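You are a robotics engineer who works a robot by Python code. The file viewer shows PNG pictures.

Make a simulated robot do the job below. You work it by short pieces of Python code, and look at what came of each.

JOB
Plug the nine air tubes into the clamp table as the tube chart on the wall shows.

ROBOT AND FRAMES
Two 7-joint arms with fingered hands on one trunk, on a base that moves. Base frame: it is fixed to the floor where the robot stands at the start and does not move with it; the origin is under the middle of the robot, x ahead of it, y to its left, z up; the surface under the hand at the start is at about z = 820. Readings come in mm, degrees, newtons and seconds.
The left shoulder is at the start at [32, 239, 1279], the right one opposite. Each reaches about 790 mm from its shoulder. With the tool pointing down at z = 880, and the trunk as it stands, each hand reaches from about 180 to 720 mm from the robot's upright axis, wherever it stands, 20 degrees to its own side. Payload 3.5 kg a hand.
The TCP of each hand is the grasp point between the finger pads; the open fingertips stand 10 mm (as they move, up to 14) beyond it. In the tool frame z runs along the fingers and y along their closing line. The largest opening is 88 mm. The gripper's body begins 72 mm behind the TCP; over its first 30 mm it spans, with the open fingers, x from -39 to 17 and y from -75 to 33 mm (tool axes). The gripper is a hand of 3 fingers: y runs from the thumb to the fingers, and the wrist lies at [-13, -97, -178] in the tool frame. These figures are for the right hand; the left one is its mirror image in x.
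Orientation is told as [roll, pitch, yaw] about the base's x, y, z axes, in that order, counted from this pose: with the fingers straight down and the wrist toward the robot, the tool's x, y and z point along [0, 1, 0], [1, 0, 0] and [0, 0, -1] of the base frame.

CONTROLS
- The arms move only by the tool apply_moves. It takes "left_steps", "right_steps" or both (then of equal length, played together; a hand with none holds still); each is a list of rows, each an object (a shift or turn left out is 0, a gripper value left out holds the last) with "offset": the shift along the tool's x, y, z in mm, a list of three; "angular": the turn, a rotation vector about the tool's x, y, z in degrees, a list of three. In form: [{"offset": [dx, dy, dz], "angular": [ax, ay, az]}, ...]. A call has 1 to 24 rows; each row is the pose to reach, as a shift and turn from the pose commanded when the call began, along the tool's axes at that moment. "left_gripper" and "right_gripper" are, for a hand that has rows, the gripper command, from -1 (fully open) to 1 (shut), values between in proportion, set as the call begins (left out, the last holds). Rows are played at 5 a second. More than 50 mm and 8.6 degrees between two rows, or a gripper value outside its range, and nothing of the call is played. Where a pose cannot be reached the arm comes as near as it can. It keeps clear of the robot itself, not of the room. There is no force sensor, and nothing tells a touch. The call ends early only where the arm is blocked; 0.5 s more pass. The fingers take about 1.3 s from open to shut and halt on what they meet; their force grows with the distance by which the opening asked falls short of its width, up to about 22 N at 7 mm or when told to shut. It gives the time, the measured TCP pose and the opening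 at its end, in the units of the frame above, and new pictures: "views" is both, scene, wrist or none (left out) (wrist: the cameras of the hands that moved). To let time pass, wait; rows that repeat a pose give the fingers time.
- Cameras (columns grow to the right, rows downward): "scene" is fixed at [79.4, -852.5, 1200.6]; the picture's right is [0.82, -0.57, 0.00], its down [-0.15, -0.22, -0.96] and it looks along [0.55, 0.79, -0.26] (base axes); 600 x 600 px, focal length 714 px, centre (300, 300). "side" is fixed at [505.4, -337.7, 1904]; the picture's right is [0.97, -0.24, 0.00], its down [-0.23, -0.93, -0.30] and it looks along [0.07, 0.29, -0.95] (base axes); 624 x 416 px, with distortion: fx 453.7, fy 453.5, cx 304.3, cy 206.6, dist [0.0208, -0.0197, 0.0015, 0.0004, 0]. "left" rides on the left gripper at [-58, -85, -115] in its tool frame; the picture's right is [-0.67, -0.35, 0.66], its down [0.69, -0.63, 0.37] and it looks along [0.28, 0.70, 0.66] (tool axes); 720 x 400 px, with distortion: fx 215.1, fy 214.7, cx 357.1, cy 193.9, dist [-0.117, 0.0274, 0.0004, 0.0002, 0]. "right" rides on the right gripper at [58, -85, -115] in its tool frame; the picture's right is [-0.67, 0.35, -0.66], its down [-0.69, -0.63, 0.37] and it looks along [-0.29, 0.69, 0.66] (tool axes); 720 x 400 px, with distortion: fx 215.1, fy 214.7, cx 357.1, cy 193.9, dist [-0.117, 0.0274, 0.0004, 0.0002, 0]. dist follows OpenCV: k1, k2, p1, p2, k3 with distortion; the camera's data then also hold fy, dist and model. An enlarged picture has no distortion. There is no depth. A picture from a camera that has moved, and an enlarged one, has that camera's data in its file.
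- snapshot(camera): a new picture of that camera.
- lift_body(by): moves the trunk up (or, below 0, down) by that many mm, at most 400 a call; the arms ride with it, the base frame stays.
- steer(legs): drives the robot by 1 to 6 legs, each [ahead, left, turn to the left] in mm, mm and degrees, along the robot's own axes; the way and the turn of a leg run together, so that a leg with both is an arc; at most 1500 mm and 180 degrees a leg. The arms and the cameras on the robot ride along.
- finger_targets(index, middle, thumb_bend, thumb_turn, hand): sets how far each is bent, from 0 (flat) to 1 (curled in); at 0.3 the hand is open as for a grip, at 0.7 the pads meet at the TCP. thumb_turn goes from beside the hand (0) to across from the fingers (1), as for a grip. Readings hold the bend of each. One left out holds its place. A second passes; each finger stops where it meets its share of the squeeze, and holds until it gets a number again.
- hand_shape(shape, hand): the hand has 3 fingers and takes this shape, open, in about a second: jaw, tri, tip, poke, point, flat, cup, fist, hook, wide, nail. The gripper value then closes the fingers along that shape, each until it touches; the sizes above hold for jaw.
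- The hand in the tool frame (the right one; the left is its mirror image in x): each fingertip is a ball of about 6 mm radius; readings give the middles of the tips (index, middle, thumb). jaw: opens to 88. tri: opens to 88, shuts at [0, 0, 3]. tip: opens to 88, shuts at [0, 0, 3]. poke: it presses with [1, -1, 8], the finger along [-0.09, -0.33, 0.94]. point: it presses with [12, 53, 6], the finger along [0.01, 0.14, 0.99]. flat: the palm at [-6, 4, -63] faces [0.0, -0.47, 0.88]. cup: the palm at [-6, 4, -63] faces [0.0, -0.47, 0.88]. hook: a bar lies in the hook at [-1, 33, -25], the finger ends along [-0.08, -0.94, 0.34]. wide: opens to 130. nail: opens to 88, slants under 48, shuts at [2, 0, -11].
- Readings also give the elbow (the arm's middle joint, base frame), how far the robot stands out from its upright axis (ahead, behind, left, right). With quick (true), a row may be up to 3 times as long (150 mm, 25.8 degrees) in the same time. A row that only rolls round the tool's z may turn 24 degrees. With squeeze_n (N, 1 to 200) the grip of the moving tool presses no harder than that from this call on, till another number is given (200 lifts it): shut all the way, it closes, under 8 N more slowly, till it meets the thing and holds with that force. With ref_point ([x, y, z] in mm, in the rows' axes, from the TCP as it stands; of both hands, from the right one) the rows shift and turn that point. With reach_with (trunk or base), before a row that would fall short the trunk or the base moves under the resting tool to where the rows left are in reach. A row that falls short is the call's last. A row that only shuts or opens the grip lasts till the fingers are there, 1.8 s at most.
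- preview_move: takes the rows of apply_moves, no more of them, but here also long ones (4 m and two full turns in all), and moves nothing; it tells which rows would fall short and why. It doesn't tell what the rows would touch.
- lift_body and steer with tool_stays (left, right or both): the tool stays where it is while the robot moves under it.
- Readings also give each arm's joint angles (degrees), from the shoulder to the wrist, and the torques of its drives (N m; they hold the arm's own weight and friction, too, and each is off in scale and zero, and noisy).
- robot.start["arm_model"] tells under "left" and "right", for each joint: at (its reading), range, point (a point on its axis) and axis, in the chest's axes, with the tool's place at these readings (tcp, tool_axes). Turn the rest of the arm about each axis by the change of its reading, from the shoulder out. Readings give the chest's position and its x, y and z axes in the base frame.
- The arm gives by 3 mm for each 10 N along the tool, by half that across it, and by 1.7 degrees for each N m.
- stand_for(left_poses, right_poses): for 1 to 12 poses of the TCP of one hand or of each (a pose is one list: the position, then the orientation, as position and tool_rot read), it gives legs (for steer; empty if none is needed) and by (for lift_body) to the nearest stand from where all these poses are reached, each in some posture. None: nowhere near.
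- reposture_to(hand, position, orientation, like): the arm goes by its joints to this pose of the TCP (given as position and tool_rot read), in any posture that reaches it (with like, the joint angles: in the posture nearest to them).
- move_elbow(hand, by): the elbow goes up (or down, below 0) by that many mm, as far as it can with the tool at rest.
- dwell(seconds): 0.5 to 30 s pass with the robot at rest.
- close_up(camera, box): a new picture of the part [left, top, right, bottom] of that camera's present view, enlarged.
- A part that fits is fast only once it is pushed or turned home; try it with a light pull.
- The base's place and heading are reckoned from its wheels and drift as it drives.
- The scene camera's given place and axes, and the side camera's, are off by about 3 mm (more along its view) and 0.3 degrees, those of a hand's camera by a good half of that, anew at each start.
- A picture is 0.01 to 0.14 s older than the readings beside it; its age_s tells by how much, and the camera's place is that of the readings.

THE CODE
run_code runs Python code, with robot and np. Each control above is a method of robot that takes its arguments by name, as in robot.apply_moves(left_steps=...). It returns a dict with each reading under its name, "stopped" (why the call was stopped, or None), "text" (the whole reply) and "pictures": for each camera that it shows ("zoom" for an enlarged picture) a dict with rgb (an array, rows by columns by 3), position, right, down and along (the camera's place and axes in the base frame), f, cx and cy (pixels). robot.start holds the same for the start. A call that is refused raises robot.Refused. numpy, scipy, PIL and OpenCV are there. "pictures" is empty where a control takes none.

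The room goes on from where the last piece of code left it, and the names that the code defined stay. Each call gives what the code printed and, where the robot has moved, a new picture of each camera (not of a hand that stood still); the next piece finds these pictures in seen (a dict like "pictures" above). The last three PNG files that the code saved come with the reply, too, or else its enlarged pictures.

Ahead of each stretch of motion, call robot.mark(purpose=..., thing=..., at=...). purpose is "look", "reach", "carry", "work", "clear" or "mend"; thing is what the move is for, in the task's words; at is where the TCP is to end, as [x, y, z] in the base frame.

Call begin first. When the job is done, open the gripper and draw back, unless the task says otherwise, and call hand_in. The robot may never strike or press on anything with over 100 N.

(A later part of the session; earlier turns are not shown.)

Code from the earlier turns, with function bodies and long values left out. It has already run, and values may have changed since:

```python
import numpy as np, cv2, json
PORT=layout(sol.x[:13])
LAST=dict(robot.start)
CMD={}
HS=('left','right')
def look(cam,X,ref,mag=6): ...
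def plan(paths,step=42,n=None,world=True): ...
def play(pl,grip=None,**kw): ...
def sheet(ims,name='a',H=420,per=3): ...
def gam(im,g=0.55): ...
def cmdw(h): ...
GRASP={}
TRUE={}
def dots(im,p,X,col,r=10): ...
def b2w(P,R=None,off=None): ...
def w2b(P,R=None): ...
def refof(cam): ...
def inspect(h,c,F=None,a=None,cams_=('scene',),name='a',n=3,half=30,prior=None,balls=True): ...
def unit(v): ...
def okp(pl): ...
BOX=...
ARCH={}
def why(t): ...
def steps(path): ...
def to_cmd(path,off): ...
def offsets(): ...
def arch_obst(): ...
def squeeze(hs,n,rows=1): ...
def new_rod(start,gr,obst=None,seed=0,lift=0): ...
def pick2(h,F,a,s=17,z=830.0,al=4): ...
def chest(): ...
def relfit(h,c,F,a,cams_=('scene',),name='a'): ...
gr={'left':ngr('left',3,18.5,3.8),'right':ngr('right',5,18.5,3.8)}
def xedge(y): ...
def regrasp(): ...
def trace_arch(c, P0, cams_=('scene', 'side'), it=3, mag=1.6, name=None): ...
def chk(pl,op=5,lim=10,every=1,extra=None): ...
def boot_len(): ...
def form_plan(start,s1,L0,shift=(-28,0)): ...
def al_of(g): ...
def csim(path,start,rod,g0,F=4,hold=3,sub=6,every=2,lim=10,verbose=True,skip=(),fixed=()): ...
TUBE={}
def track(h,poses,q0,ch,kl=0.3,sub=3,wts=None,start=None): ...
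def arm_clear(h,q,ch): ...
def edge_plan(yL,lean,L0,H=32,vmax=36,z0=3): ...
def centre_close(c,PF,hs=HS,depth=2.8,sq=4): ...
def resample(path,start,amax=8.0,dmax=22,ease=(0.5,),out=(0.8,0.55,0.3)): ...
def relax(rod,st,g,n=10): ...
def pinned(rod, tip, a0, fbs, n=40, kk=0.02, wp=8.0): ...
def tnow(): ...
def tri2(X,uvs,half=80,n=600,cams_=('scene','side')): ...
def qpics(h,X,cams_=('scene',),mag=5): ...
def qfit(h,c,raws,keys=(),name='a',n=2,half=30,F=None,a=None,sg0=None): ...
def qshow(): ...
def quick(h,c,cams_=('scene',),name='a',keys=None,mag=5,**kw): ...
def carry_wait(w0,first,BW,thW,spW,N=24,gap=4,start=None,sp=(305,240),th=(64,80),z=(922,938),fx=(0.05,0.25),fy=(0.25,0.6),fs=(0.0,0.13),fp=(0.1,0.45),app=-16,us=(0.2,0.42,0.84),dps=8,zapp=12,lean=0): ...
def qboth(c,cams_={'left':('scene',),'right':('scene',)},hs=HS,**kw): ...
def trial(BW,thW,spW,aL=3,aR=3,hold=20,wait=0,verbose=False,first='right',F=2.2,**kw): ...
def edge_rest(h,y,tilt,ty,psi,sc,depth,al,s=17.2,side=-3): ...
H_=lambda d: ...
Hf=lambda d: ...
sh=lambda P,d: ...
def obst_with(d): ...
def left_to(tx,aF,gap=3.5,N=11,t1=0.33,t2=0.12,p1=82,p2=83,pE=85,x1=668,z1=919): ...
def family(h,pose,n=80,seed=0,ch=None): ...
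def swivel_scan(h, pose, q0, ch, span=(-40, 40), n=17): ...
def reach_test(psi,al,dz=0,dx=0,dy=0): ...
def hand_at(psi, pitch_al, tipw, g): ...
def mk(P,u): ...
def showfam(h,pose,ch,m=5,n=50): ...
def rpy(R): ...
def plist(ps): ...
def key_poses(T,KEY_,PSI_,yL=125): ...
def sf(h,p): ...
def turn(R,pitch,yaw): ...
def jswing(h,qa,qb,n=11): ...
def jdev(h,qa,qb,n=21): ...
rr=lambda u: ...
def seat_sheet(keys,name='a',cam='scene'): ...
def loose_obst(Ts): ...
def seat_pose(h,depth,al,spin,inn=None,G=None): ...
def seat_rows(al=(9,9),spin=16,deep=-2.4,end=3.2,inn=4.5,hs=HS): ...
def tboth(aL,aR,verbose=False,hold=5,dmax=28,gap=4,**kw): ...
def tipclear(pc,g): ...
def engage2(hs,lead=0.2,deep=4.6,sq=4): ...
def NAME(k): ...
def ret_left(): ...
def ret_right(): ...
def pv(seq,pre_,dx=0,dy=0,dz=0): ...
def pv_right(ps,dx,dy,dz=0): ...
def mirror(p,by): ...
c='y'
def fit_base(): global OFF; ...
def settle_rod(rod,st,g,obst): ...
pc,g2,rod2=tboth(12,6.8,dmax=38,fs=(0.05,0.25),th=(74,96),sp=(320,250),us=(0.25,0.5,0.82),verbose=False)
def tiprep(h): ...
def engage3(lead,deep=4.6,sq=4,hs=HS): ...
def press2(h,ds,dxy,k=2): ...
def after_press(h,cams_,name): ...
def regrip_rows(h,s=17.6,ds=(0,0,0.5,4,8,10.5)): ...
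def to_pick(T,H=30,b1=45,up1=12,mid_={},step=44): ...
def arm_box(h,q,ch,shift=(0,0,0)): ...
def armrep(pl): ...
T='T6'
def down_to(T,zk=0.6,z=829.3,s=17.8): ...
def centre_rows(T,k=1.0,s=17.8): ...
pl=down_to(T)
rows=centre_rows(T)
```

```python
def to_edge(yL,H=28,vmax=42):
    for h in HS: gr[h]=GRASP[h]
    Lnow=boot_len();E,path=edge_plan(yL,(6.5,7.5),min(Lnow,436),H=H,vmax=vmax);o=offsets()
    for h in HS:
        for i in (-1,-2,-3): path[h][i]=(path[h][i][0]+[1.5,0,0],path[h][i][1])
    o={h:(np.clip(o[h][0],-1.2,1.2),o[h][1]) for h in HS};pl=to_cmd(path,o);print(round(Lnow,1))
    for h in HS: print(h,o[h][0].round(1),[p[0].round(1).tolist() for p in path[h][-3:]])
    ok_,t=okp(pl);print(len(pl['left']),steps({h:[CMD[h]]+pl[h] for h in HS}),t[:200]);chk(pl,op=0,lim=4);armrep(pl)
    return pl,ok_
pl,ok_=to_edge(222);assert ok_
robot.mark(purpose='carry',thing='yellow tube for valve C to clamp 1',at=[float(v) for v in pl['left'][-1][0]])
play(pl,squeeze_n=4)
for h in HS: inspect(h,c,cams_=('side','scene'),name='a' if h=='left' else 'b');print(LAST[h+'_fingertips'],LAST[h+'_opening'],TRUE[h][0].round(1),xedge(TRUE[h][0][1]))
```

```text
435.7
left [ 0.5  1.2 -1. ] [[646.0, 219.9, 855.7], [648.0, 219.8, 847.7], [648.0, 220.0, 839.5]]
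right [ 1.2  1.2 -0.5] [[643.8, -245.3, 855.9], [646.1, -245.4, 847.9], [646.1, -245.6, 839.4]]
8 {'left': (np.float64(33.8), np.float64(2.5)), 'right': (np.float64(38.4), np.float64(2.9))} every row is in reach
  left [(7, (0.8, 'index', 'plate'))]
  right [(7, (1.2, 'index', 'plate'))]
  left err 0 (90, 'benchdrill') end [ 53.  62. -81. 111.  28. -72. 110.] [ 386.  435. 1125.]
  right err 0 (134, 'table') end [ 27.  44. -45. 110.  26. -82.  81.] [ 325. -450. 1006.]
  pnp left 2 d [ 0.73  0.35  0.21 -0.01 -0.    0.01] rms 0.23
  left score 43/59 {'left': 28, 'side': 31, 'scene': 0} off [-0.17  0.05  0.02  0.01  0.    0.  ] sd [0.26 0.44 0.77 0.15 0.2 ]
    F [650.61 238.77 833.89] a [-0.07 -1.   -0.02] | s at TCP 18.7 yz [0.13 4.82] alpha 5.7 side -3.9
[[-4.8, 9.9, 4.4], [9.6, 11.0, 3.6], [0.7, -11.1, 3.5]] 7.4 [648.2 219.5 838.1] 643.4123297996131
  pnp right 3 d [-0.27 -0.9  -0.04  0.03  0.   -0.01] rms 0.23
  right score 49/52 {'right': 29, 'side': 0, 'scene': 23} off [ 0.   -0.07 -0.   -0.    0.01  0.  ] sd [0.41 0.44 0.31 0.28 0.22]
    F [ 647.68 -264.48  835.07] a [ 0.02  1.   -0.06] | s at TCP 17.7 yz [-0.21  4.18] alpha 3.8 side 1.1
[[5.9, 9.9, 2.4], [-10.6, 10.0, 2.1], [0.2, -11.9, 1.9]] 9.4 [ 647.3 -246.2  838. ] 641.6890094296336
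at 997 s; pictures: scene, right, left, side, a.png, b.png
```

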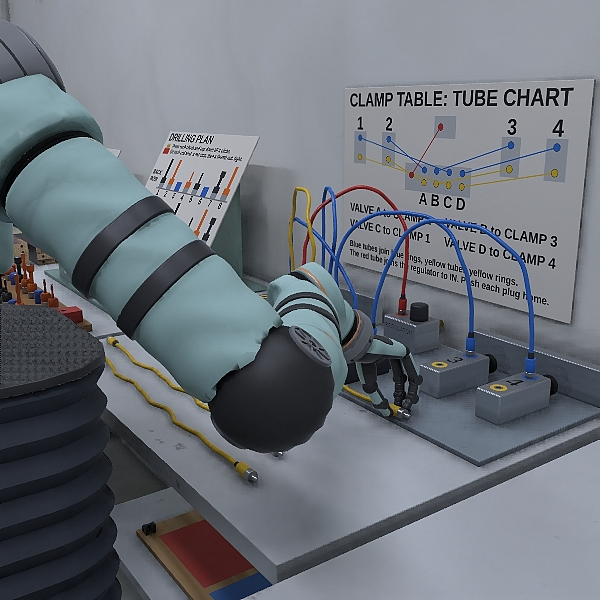

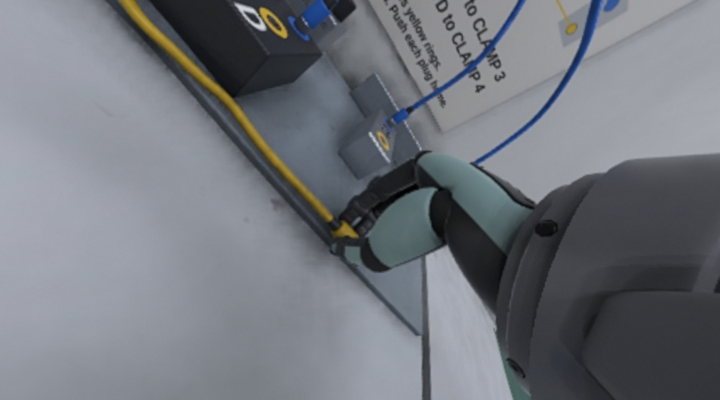

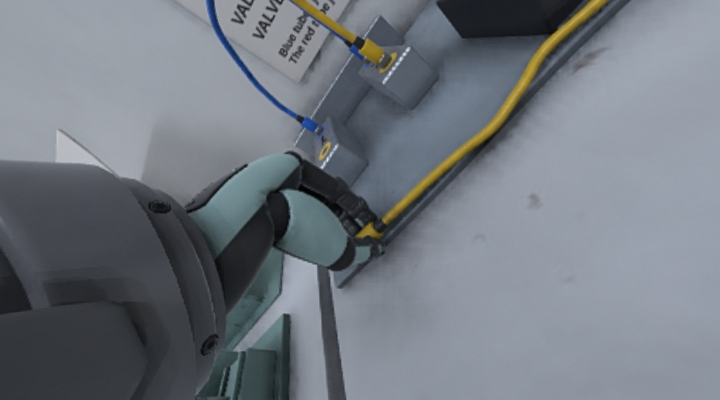

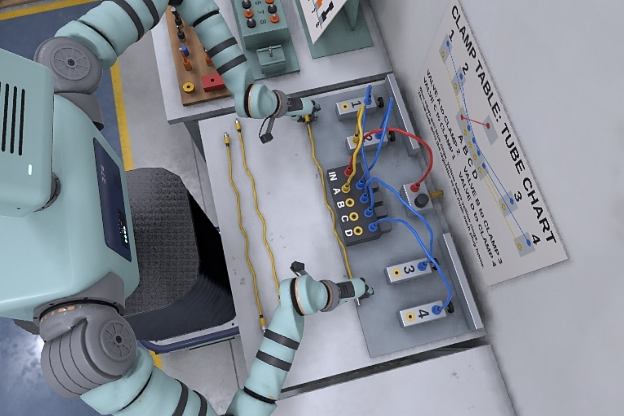

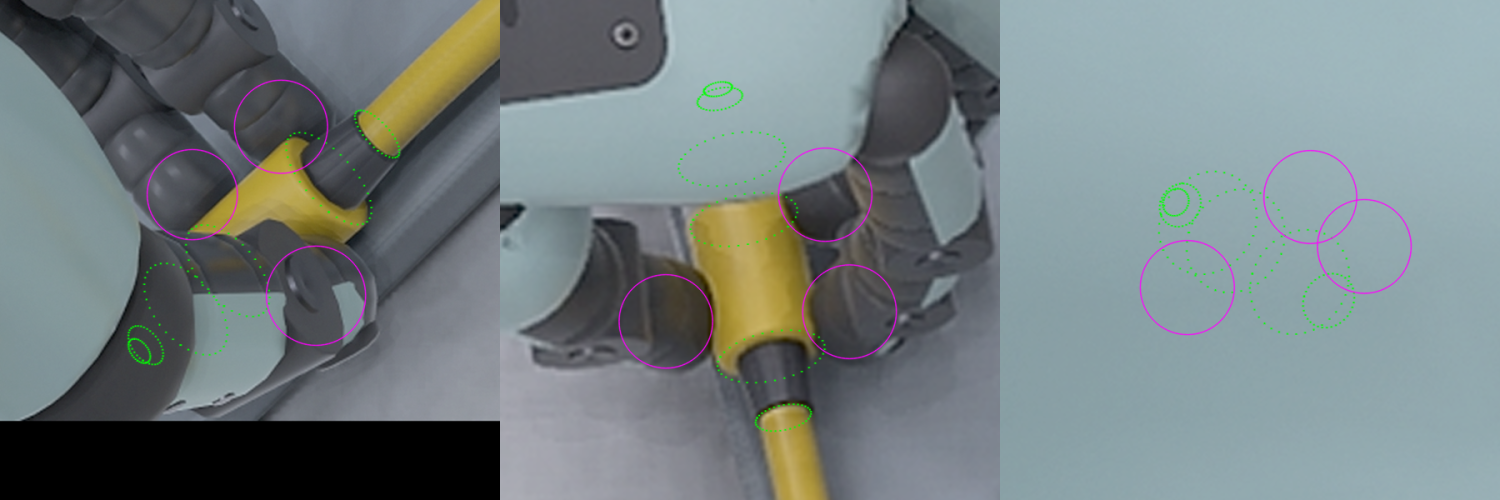

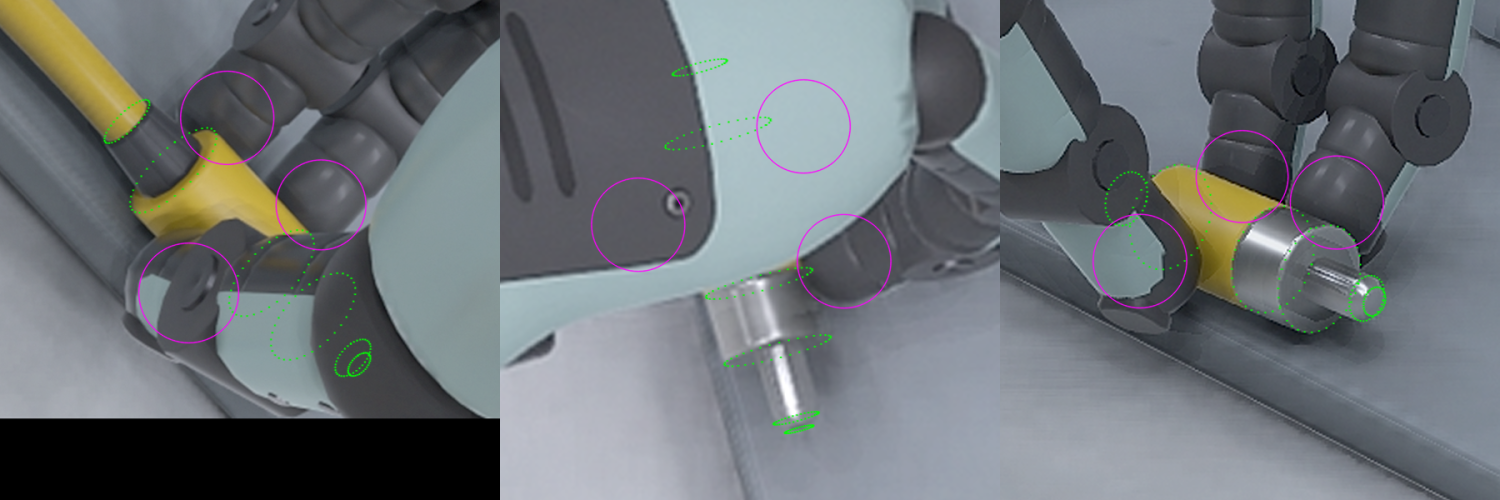

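```python
for h in HS: gr[h]=GRASP[h]
o=offsets();print({h:o[h][0].round(1) for h in HS})
rows=seat_rows(al=(9,9),spin=15.7,deep=-2.5,end=3.2,inn=4.5)
for h in HS: print(h,cmdw(h)[0].round(1),[b2w(*p)[0].round(1).tolist() for p in rows[h]])
print(steps({h:[CMD[h]]+rows[h] for h in HS}))
robot.mark(purpose='work',thing='seat the yellow plugs in the fingers against the plate edge',at=[float(v) for v in rows['left'][-1][0]])
play(rows,squeeze_n=4)
for h in HS: inspect(h,c,cams_=('side',) if h=='left' else ('scene',),name='a' if h=='left' else 'b');print(LAST[h+'_fingertips'],LAST[h+'_opening'],TRUE[h][0].round(1))
```

```text
{'left': array([0.3, 1.7, 0.4]), 'right': array([-0.1,  1.9,  0.9])}
left [648.5 221.2 838.5] [[648.0, 220.9, 838.6], [648.5, 221.1, 836.0], [649.3, 221.5, 833.1], [649.5, 221.6, 832.5], [648.7, 221.2, 835.2], [647.9, 220.8, 837.9]]
right [ 647.3 -244.4  839. ] [[646.3, -244.3, 838.8], [646.5, -244.8, 836.0], [647.3, -245.3, 833.1], [647.5, -245.4, 832.5], [646.7, -244.9, 835.2], [646.0, -244.5, 837.9]]
{'left': (np.float64(3.1), np.float64(2.8)), 'right': (np.float64(3.1), np.float64(2.7))}
  pnp left 1 d [-0.14 -1.29 -0.23  0.01  0.   -0.02] rms 0.14
  left score 39/56 {'left': 28, 'side': 28} off [ 0.06 -0.32 -0.04 -0.01] sd [0.26 0.42 0.72 0.18 0.21]
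    F [649.6  238.17 834.25] a [-0.05 -1.    0.  ] | s at TCP 18.3 yz [-0.85  1.98] alpha 9.4 side -2.6
[[-4.8, 9.9, 4.4], [8.5, 11.8, 2.5], [0.7, -11.1, 3.5]] 7.6 [649.  219.6 836.4]
  pnp right 2 d [ 0.03 -0.42 -1.16 -0.02  0.    0.  ] rms 0.21
  right score 46/52 {'right': 28, 'scene': 24} off [-0.16  0.13  0.01 -0.02] sd [0.41 0.43 0.3  0.25 0.17]
    F [ 644.36 -264.06  835.34] a [ 0.06  1.   -0.01] | s at TCP 17.9 yz [-0.23  2.57] alpha 7.5 side 3.8
[[5.2, 9.8, 4.6], [-10.6, 10.0, 2.1], [0.2, -11.9, 1.9]] 8.6 [ 645.1 -245.8  837.7]
at 998 s; pictures: scene, right, left, side, a.png, b.png
```

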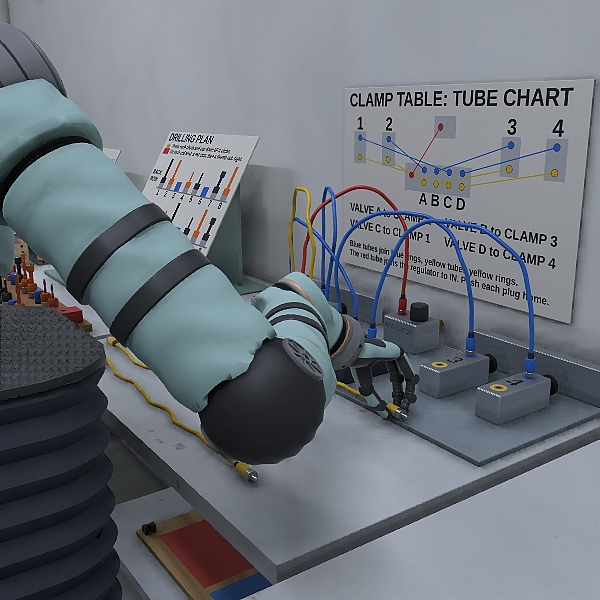

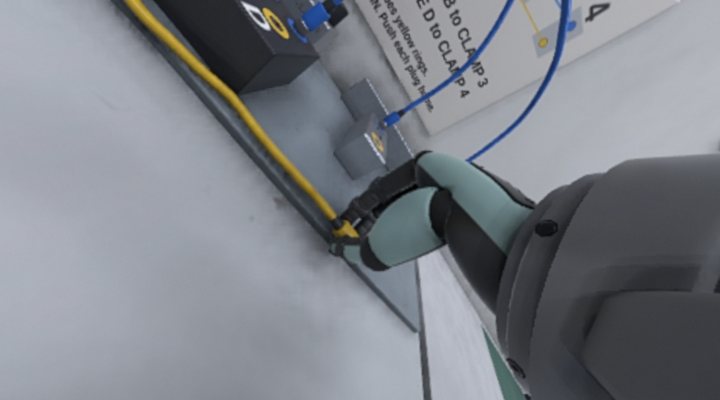

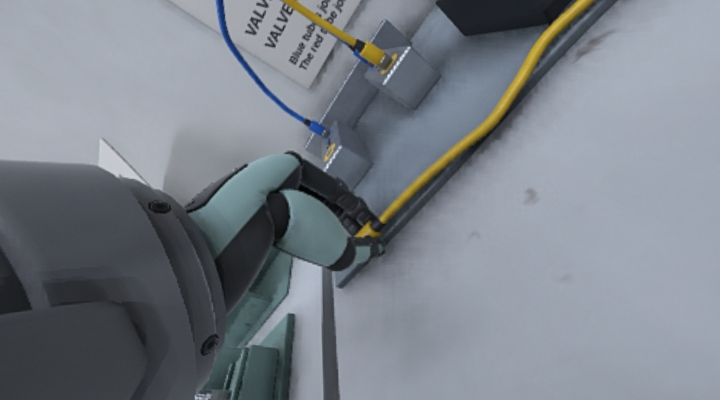

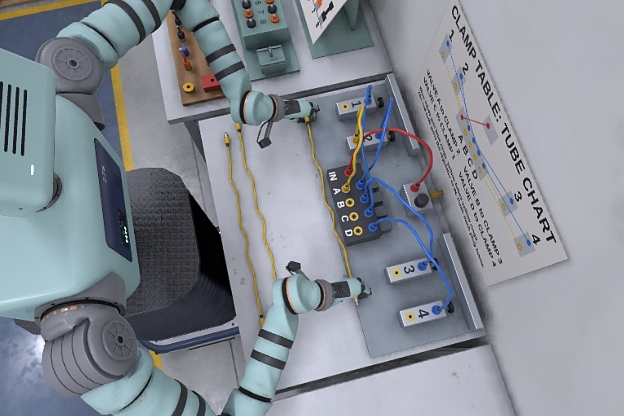

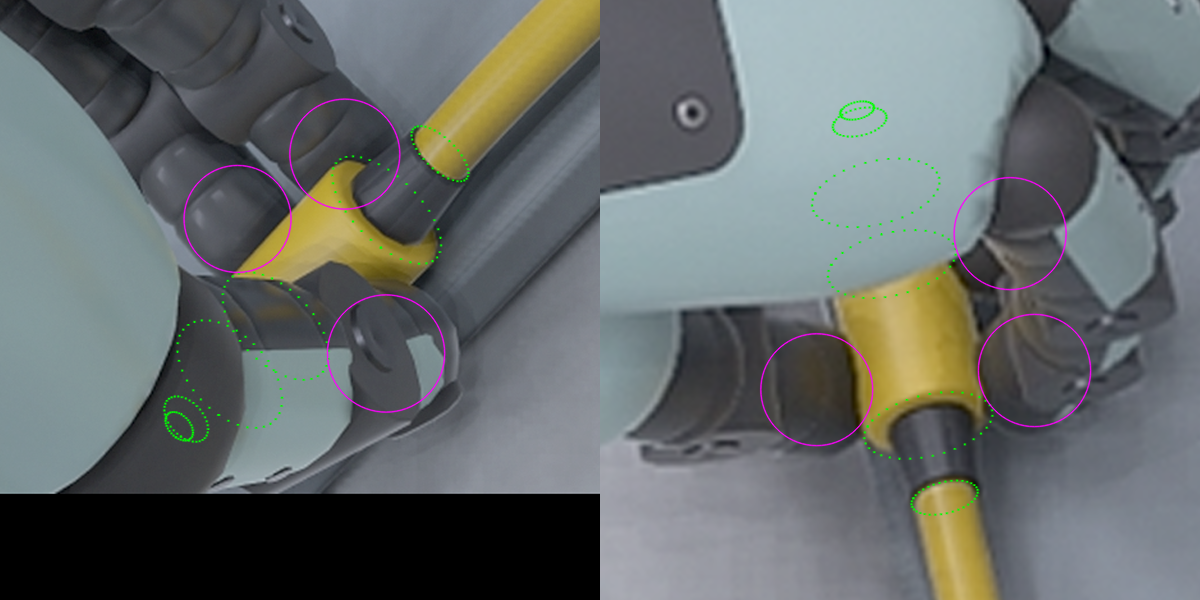

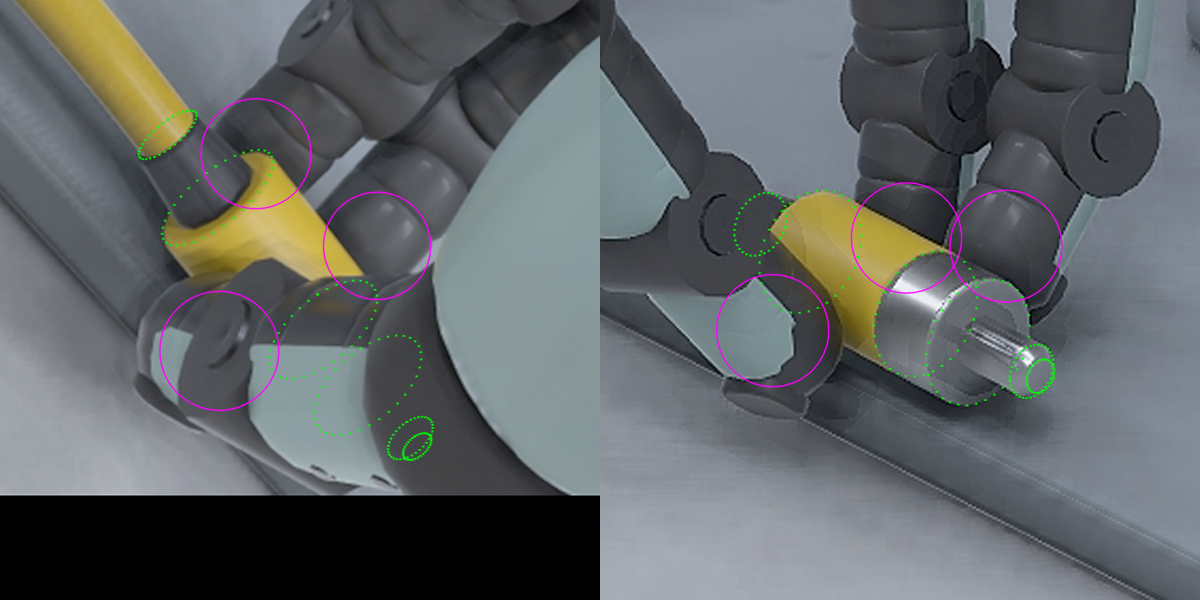

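```python
A0_=rod2.P.copy();d_=unit((PORT['2y']-PORT['Ay'])*[1,1,0]);n_=np.array([d_[1],-d_[0],0]);A0_=A0_-np.outer((A0_-PORT['Ay'])@n_,n_)+np.outer(np.sin(np.linspace(0,np.pi,len(A0_)))*3,n_)
ARCH['A2y']=trace_arch('y',A0_,name='c',mag=2.2);print(ARCH['A2y'][::3].round().tolist())
OB=arch_obst()
start,w_=regrasp();print(np.round(w_,1),boot_len());G0=dict(gr);o=offsets()
KEY={'left':'1y','right':'Cy'};PSI={'left':36,'right':45}
p,w0n=form_plan(start,22,L0=436,shift=(-26,15));p={h:p[h][1:] for h in HS}
rod0=new_rod(start,G0,obst=OB);gnow,rod1,o1=csim(p,start,rod0,G0,hold=2,sub=4,every=4)
plf=to_cmd(p,o);print(steps({h:[CMD[h]]+plf[h] for h in HS}));chk(plf,op=0,lim=5)
st1={h:p[h][-1] for h in HS}
pc,g2,rod2=tboth(al_of(gnow['left']),al_of(gnow['right']),verbose=True,dmax=32,th=(62,82),sp=(340,305),fs=(0.15,0.5),us=(0.25,0.5,0.82))
plc=to_cmd(pc,o);full={h:plf[h]+plc[h]+[(plc[h][-1][0]-[0,0,26],plc[h][-1][1])] for h in HS};print(okp(full)[1][:250]);armrep(full);chk(plc,op=0,lim=10);gr.update(G0)
```

```text
[[748.0, 115.0, 915.0], [751.0, 124.0, 969.0], [749.0, 126.0, 1021.0], [736.0, 98.0, 1061.0], [718.0, 56.0, 1082.0], [701.0, 16.0, 1062.0], [693.0, -7.0, 1021.0], [690.0, -8.0, 969.0], [688.0, -3.0, 915.0]]
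[   0.   648.   204.2  834.3  646.6 -230.1  835.1    0.1   -0.4   15.7   15.7] 434.34329670932885
 4 L al -9.0 tw -0.6 sd +2.9 a= 7.0 | R al -9.0 tw +0.3 sd -2.7 a= 5.0 | mid [637. -11. 879.] gap 57 [] []
 8 L al -2.0 tw -0.2 sd -0.0 a= 5.0 | R al -2.0 tw +0.1 sd -0.2 a= 2.9 | mid [634.  -6. 921.] gap 48 [] []
12 L al +0.1 tw +0.1 sd -1.0 a= 5.5 | R al +0.2 tw +0.0 sd +0.9 a= 3.2 | mid [638.   2. 973.] gap 46 [] []
13 L al +0.1 tw +0.1 sd -1.0 a= 5.6 | R al +0.2 tw +0.0 sd +0.9 a= 3.3 | mid [638.   2. 973.] gap 46 [] []
{'left': (np.float64(7.9), np.float64(7.5)), 'right': (np.float64(12.1), np.float64(7.7))}
  left [(0, (4.5, 'thumb', 'plate'))]
  right []
 3 L al -3.4 tw -0.0 sd +1.5 a= 5.3 | R al -3.6 tw +0.1 sd -1.6 a= 2.7 | mid [ 636.   21. 1045.] gap 55 [] []
 6 L al -5.9 tw +0.2 sd +4.0 a= 4.0 | R al -6.5 tw +0.3 sd -3.3 a= 1.3 | mid [ 661.   47. 1076.] gap 40 [] []
 9 L al -6.4 tw +0.9 sd +4.6 a= 2.5 | R al -7.0 tw +0.8 sd -3.3 a=-0.6 | mid [ 737.   68. 1055.] gap 4 [] []
12 L al -4.9 tw +0.4 sd +4.6 a= 1.0 | R al -5.6 tw +0.3 sd -3.1 a=-2.5 | mid [ 736.   67. 1049.] gap 2 [] []
15 L al -4.2 tw +0.4 sd +4.4 a=-0.3 | R al -4.9 tw +0.2 sd -2.8 a=-4.3 | mid [ 737.   67. 1050.] gap 3 [] []
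16 L al -4.0 tw +0.4 sd +4.4 a=-0.8 | R al -4.6 tw +0.2 sd -2.7 a=-4.8 | mid [ 737.   67. 1050.] gap 3 [] []
{'th': (62, 82), 'sp': (340, 305), 'fs': (0.15, 0.5), 'us': (0.25, 0.5, 0.82)} rows 11 arrive 1.5 -1.9 mom -4.9 -6.1 | +1s -0.8 -4.8 mid [ 737.   67. 1050.] gap -2 max mom 7.0
right hand would fall short: row 23 (row 23: joint 7 at its end (1 is at the shoulder); short by 9.0 mm and 0.0 degrees; another posture of the arm reaches the last pose; with reach_with the robot looks for a place from which the rows are in reach)
  left err 0 (-11, 'benchdrill') end [ 17.  33. -21.  77.  14.   6. 107.] [288. 361. 959.]
  right err 0 (6, 'table') end [  4. -16.  -5.  84. -19.   5.  85.] [ 212. -180.  917.]
  left []
  right []
at 998 s; pictures: scene, side, c.png
```

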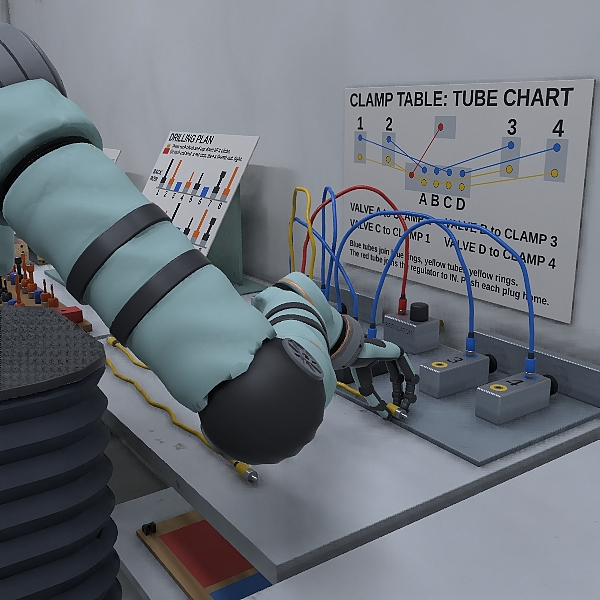

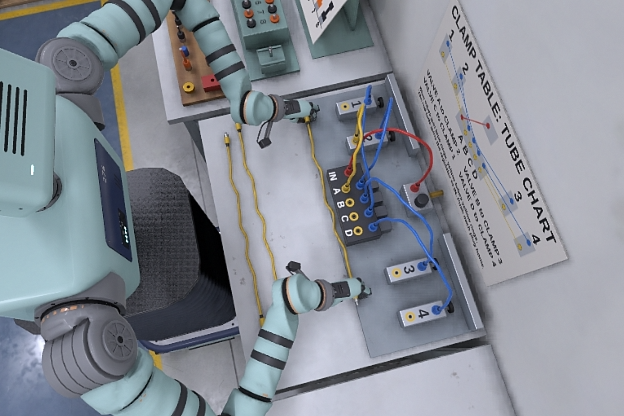

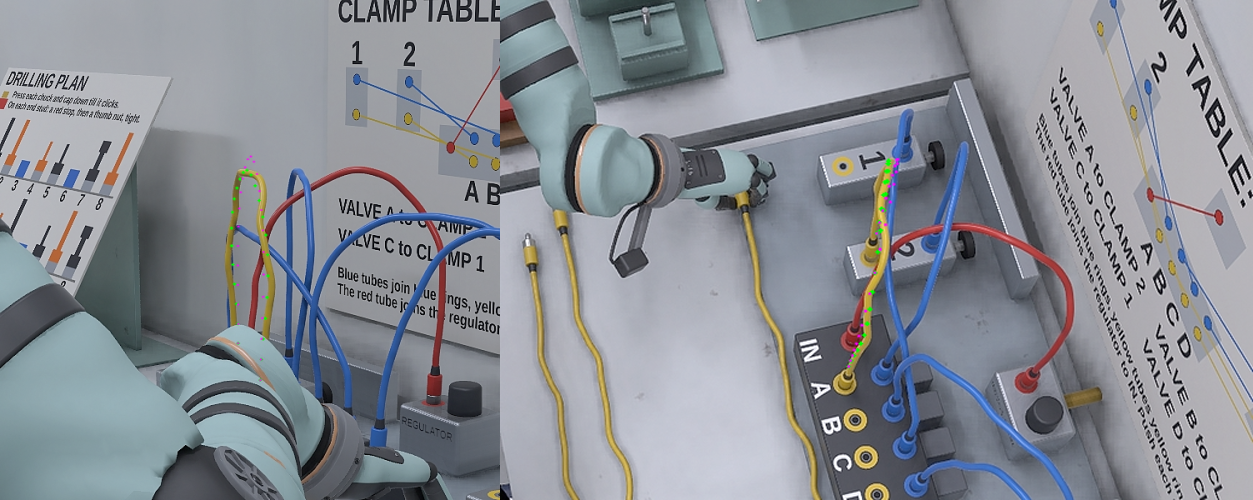

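```python
ims=[]
for cam,mag in (('scene',5),('side',4)):
    p=look(cam,np.array([400,470,880.]),refof(cam),mag)[1];im=gam(p['rgb'],0.8).copy();globals()['PP_'+cam]=p
    for xy in ((366,440),(430,440)):
        dots(im,p,np.array([[*xy,z*1.] for z in (840,860,880,900,920,940,960)]),(0,255,0),20)
    ims.append(im)
sheet(ims,'a',H=600)
ch=chest();tr=track('left',full['left'],LAST['left_joint angles'],ch)
for q,e,el in tr[::2]: print(b2w(el).round(),arm_box('left',q,ch),end='; ')
```

```text
[ 396.  440. 1144.] (98, 'benchdrill'); [ 360.  465. 1141.] (81, 'benchdrill'); [ 321.  480. 1125.] (59, 'benchdrill'); [ 299.  482. 1103.] (46, 'benchdrill'); [ 283.  477. 1080.] (36, 'benchdrill'); [ 266.  468. 1054.] (23, 'benchdrill'); [ 243.  466. 1043.] (20, 'benchdrill'); [ 223.  446. 1011.] (15, 'benchdrill'); [227. 418. 983.] (16, 'benchdrill'); [283. 416. 996.] (-11, 'benchdrill'); [290. 379. 969.] (13, 'benchdrill'); [292. 362. 959.] (9, 'benchred');
at 998 s; pictures: a.png
```

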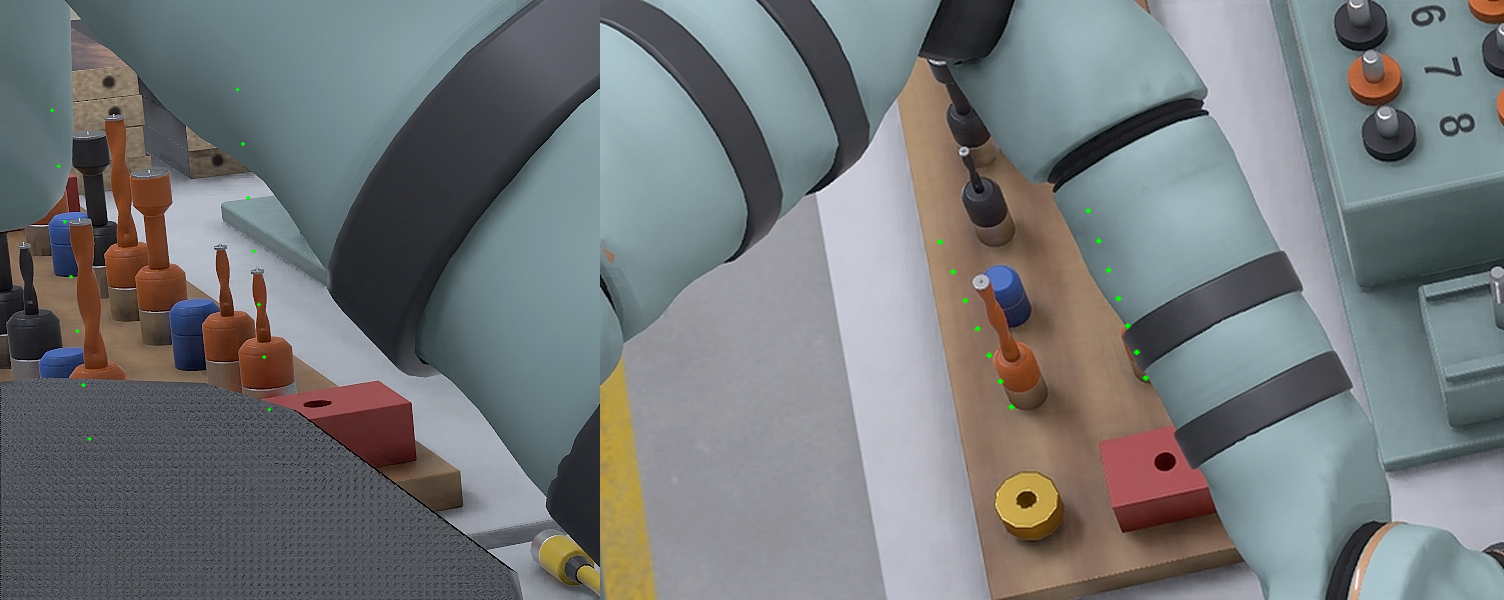

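```python
BOX['benchdrill']=([362,428,820],[445,700,928]);BOX['benchred']=([345,355,820],[467,405,863])
a0={h:al_of(gnow[h]) for h in HS};PSI={'left':36,'right':42}
for kw in (dict(th=(50,58),sp=(335,300),fs=(0.15,0.5),us=(0.25,0.5,0.85)),dict(th=(48,54),sp=(320,300),fs=(0.15,0.5),us=(0.25,0.55,0.87),z=(918,936)),dict(th=(55,64),sp=(320,300),fs=(0.15,0.5),us=(0.25,0.5,0.82))):
    pc,g2,rod2=tboth(a0['left'],a0['right'],dmax=32,**kw)
    plc=to_cmd(pc,o);full={h:plf[h]+plc[h]+[(plc[h][-1][0]-[0,0,26],plc[h][-1][1])] for h in HS};print('   ',why(okp(full)[1]));tipclear(pc,gr)
armrep(full);gr.update(G0)
```

```text
{'th': (50, 58), 'sp': (335, 300), 'fs': (0.15, 0.5), 'us': (0.25, 0.5, 0.85)} rows 11 arrive 4.1 0.3 mom -6.5 -7.2 | +1s 1.7 -3.0 mid [ 737.   68. 1048.] gap 0 max mom 9.5
    ok
 tip left [32, 52, 68, 76, 62, 48, 35, 19, 9, 6, 4]
 tip right [33, 54, 54, 46, 39, 30, 24, 18, 10, 6, 4]
{'th': (48, 54), 'sp': (320, 300), 'fs': (0.15, 0.5), 'us': (0.25, 0.55, 0.87), 'z': (918, 936)} rows 11 arrive 4.8 1.0 mom -5.9 -6.9 | +1s 2.5 -2.2 mid [ 733.   68. 1048.] gap 4 max mom 9.5
    ok
 tip left [32, 50, 66, 72, 57, 45, 33, 19, 10, 6, 4]
 tip right [32, 52, 49, 43, 34, 27, 22, 18, 11, 6, 4]
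{'th': (55, 64), 'sp': (320, 300), 'fs': (0.15, 0.5), 'us': (0.25, 0.5, 0.82)} rows 10 arrive 3.7 0.1 mom -6.8 -6.5 | +1s 1.2 -3.2 mid [ 737.   68. 1049.] gap -0 max mom 9.3
    ok
 tip left [31, 49, 65, 74, 58, 39, 19, 9, 6, 4]
 tip right [31, 51, 48, 44, 35, 25, 18, 10, 6, 4]
  left err 0 (15, 'benchred') end [ 17.  33. -21.  77.  13.   6. 109.] [288. 361. 959.]
  right err 0 (6, 'table') end [  5. -12.  -8.  84. -20.   3.  91.] [ 217. -201.  912.]
at 998 s; pictures: scene, side
```

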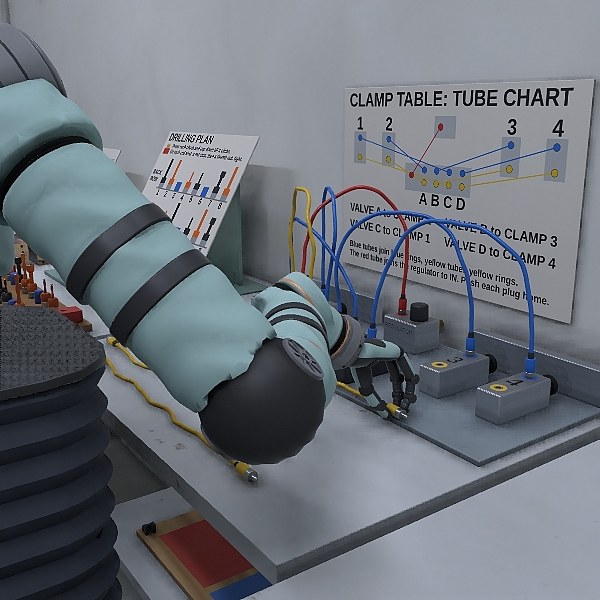

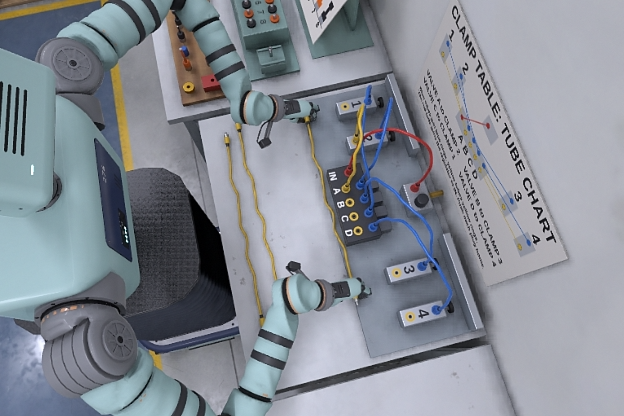

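```python
robot.mark(purpose='carry',thing='yellow tube for valve C to clamp 1',at=[float(v) for v in plf['left'][-1][0]])
play(plf,squeeze_n=4)
for h in HS: gr[h]=GRASP[h]=gnow[h]
for h in HS: inspect(h,c,cams_=('side','scene'),name='a' if h=='left' else 'b');print(LAST[h+'_fingertips'],LAST[h+'_opening'],TRUE[h][0].round(1),np.round(LAST[h+'_joint angles']),LAST[h+'_elbow'])
```

```text
pnp left 10 d [ 0.93 -1.18  0.93 -0.06 -0.03 -0.11] rms 0.36
  left score 70/83 {'left': 28, 'side': 21, 'scene': 34} off [-0.17 -0.09 -0.    0.21 -0.02 -0.01] sd [0.17 0.16 0.19 0.13 0.09]
    F [621.   210.77 844.83] a [ 0.02 -0.7   0.72] | s at TCP 18.7 yz [-0.23  2.94] alpha 7.7 side -1.6
[[-4.8, 9.9, 4.4], [8.5, 11.8, 2.5], [0.7, -11.1, 3.5]] 7.6 [620.5 199.5 860.4] [ 32.  70. -67. 115. -14. -42. 154.] [307.9, 476.9, 1104.6]
  pnp right 9 d [-0.1  -1.8  -0.8   0.    0.02 -0.02] rms 0.35
  right score 64/76 {'right': 28, 'side': 31, 'scene': 17} off [ 0.1   0.02 -0.   -0.1  -0.02  0.01] sd [0.18 0.15 0.2  0.14 0.13]
    F [ 620.92 -205.61  845.77] a [-0.04  0.69  0.73] | s at TCP 18.0 yz [-0.57  2.22] alpha 8.0 side 1.3
[[5.2, 9.8, 4.6], [-10.6, 10.0, 2.1], [0.2, -11.9, 1.9]] 9.5 [ 619.9 -194.7  860.6] [  8.  43. -32. 114.   6. -35.  96.] [235.8, -460.4, 978.3]
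at 1001 s; pictures: scene, right, left, side, a.png, b.png
```

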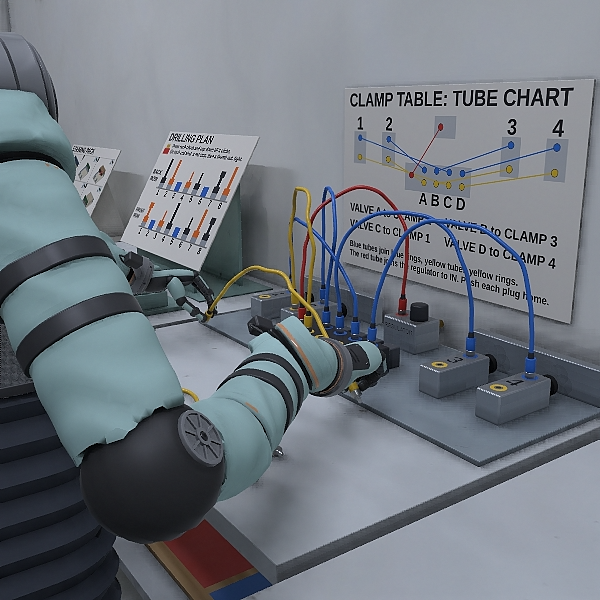

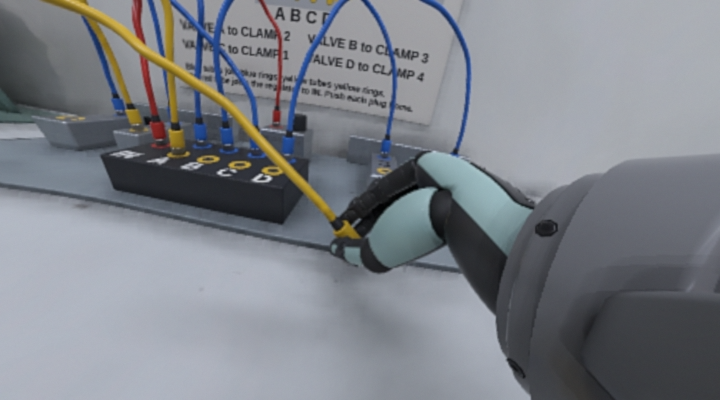

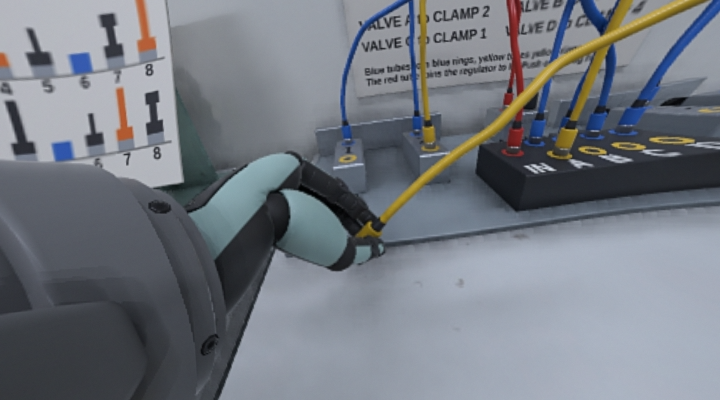

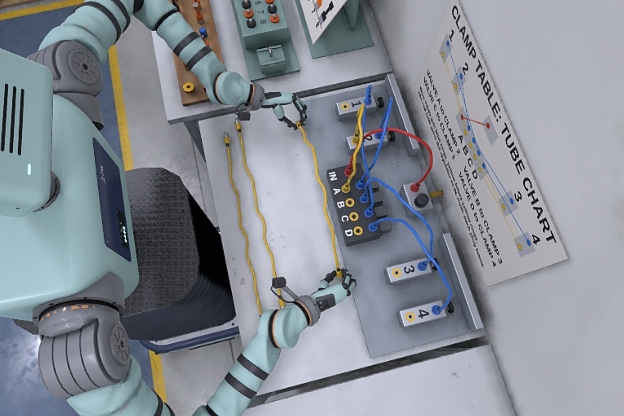

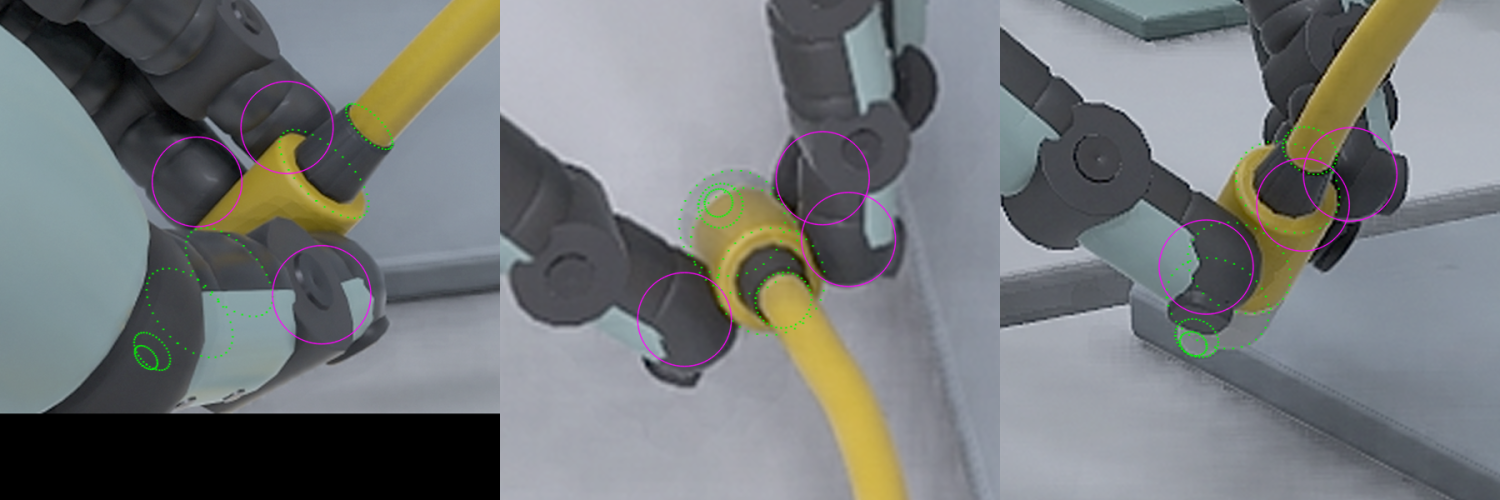

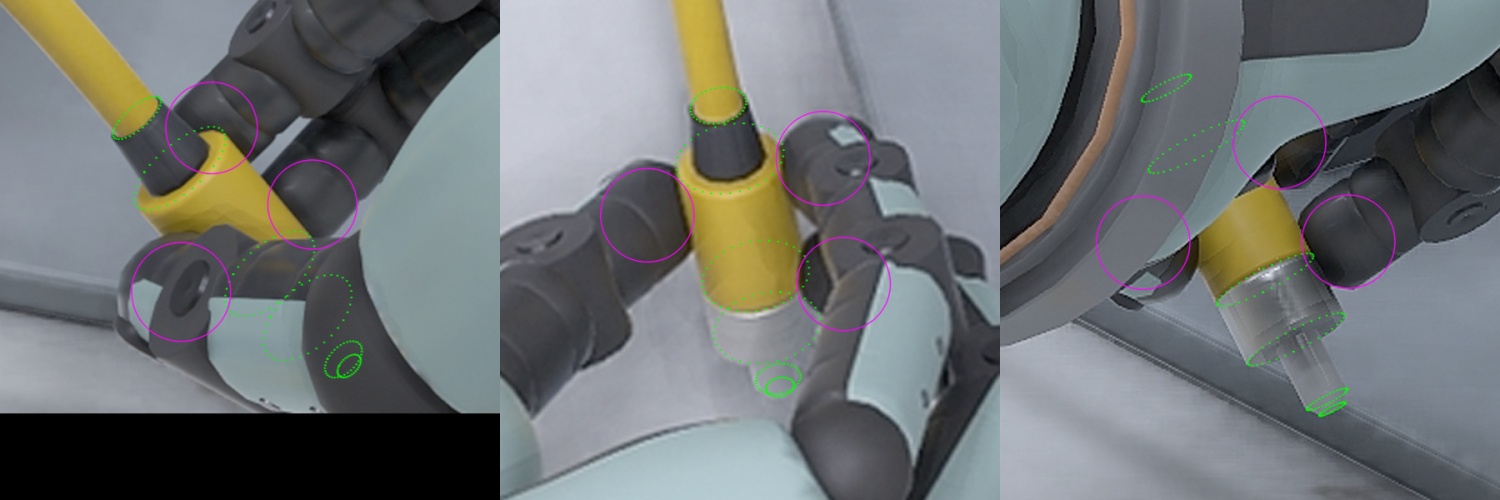

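```python
st1,w0n=regrasp();gnow=dict(gr);o=offsets();o={h:(np.clip(o[h][0],-1.5,1.5),o[h][1]) for h in HS};print({h:o[h][0].round(1) for h in HS})
rod1=settle_rod(rod1,st1,gnow,OB);PSI={'left':36,'right':43}
pc,g2,rod2=tboth(6,6,dmax=32,th=(54,64),sp=(330,300),fs=(0.15,0.5),us=(0.25,0.5,0.83),gap=4.5)
plc=to_cmd(pc,o);print(steps({h:[CMD[h]]+plc[h] for h in HS}));full={h:plc[h]+[(plc[h][-1][0]-[0,0,26],plc[h][-1][1])] for h in HS};ok_,t=okp(full);print(t[:250]);chk(plc,op=0,lim=10);tipclear(pc,gr);armrep(full)
for h in HS: print(h,[p[0].round().tolist() for p in pc[h]])
```

```text
{'left': array([0.4, 0.8, 1.5]), 'right': array([0.9, 0.5, 0. ])}
{'th': (54, 64), 'sp': (330, 300), 'fs': (0.15, 0.5), 'us': (0.25, 0.5, 0.83)} rows 10 arrive 5.7 5.3 mom -6.1 -7.3 | +1s 3.4 2.4 mid [ 730.   68. 1048.] gap -4 max mom 13.5
{'left': (np.float64(26.4), np.float64(8.0)), 'right': (np.float64(31.1), np.float64(8.0))}
every row is in reach
  left []
  right []
 tip left [32, 52, 66, 74, 58, 40, 20, 10, 6, 5]
 tip right [33, 54, 50, 44, 35, 26, 19, 11, 7, 5]
  left err 0 (16, 'benchred') end [ 17.  32. -20.  77.   6.   6. 114.] [287. 359. 959.]
  right err 0 (19, 'table') end [  5. -12.  -9.  87. -26.  -4. 102.] [ 215. -200.  913.]
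left [[621.0, 198.0, 874.0], [625.0, 196.0, 900.0], [635.0, 196.0, 919.0], [655.0, 201.0, 928.0], [675.0, 206.0, 925.0], [693.0, 212.0, 920.0], [715.0, 217.0, 913.0], [735.0, 217.0, 905.0], [743.0, 217.0, 902.0], [746.0, 217.0, 900.0]]
right [[620.0, -187.0, 874.0], [620.0, -169.0, 900.0], [622.0, -144.0, 918.0], [628.0, -119.0, 927.0], [639.0, -102.0, 924.0], [652.0, -89.0, 920.0], [669.0, -78.0, 914.0], [682.0, -76.0, 906.0], [686.0, -76.0, 902.0], [687.0, -76.0, 900.0]]
at 1001 s; pictures: scene, side
```

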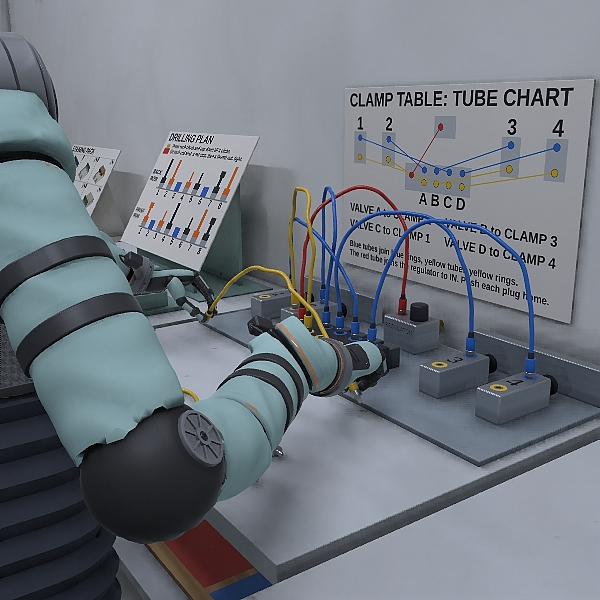

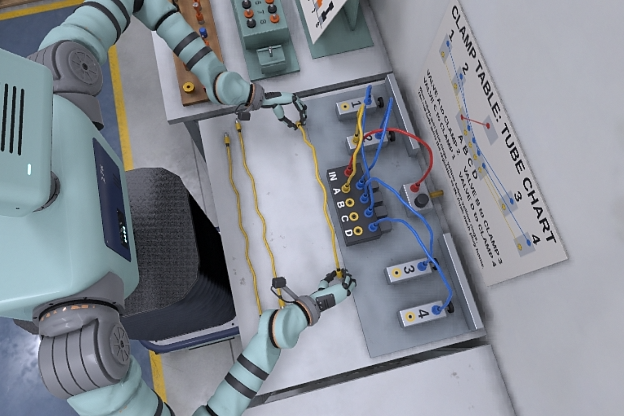

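```python
robot.mark(purpose='carry',thing='yellow tube to valve C and clamp 1',at=[float(v) for v in plc['left'][-1][0]])
play(plc,squeeze_n=4);t_=LAST['time_s']
for h in HS: GRASP[h]=gr[h]
res=qboth(c,{'left':('scene','side'),'right':('left','side','scene')});qshow();print(t_,[LAST[h+'_fingertips'] for h in HS],[np.round(LAST[h+'_joint angles']) for h in HS])
```

```text
left score 77/100 rings 0 {'left': 28, 'scene': 37, 'side': 35} off [-0.1 -0.4  0.   0.  -0.   0. ] sd [0.19 0.25 0.23 0.1  0.11]
    s 18.8 yz [-0.   3.1] alpha 8.7 side -2.6 | tip [ 0.89 -1.71  5.46] tilt [-2.4  2. ] open 7.2 t 1004.3
  right score 58/69 rings 0 {'right': 27, 'left': 0, 'side': 24, 'scene': 18} off [-0.7 -0.8  0.   0.  -0.  -0.   0.   0.1] sd [0.2  0.21 0.24 0.1  0.16]
    s 17.4 yz [-0.8  2.7] alpha 4.9 side 1.2 | tip [-1.42 -0.69  5.76] tilt [0.6 1. ] open 7.7 t 1004.3
1004.3 [[[-4.8, 9.9, 4.4], [9.0, 11.3, 3.3], [0.7, -11.1, 3.5]], [[4.5, 9.2, 4.3], [-8.5, 10.0, 3.6], [0.3, -11.8, 3.6]]] [array([ 16.,  34., -20.,  84., -22.,  -0., 147.]), array([  4.,  -7., -15.,  94., -34., -13., 118.])]
at 1005 s; pictures: scene, right, left, side, a.png, b.png
```

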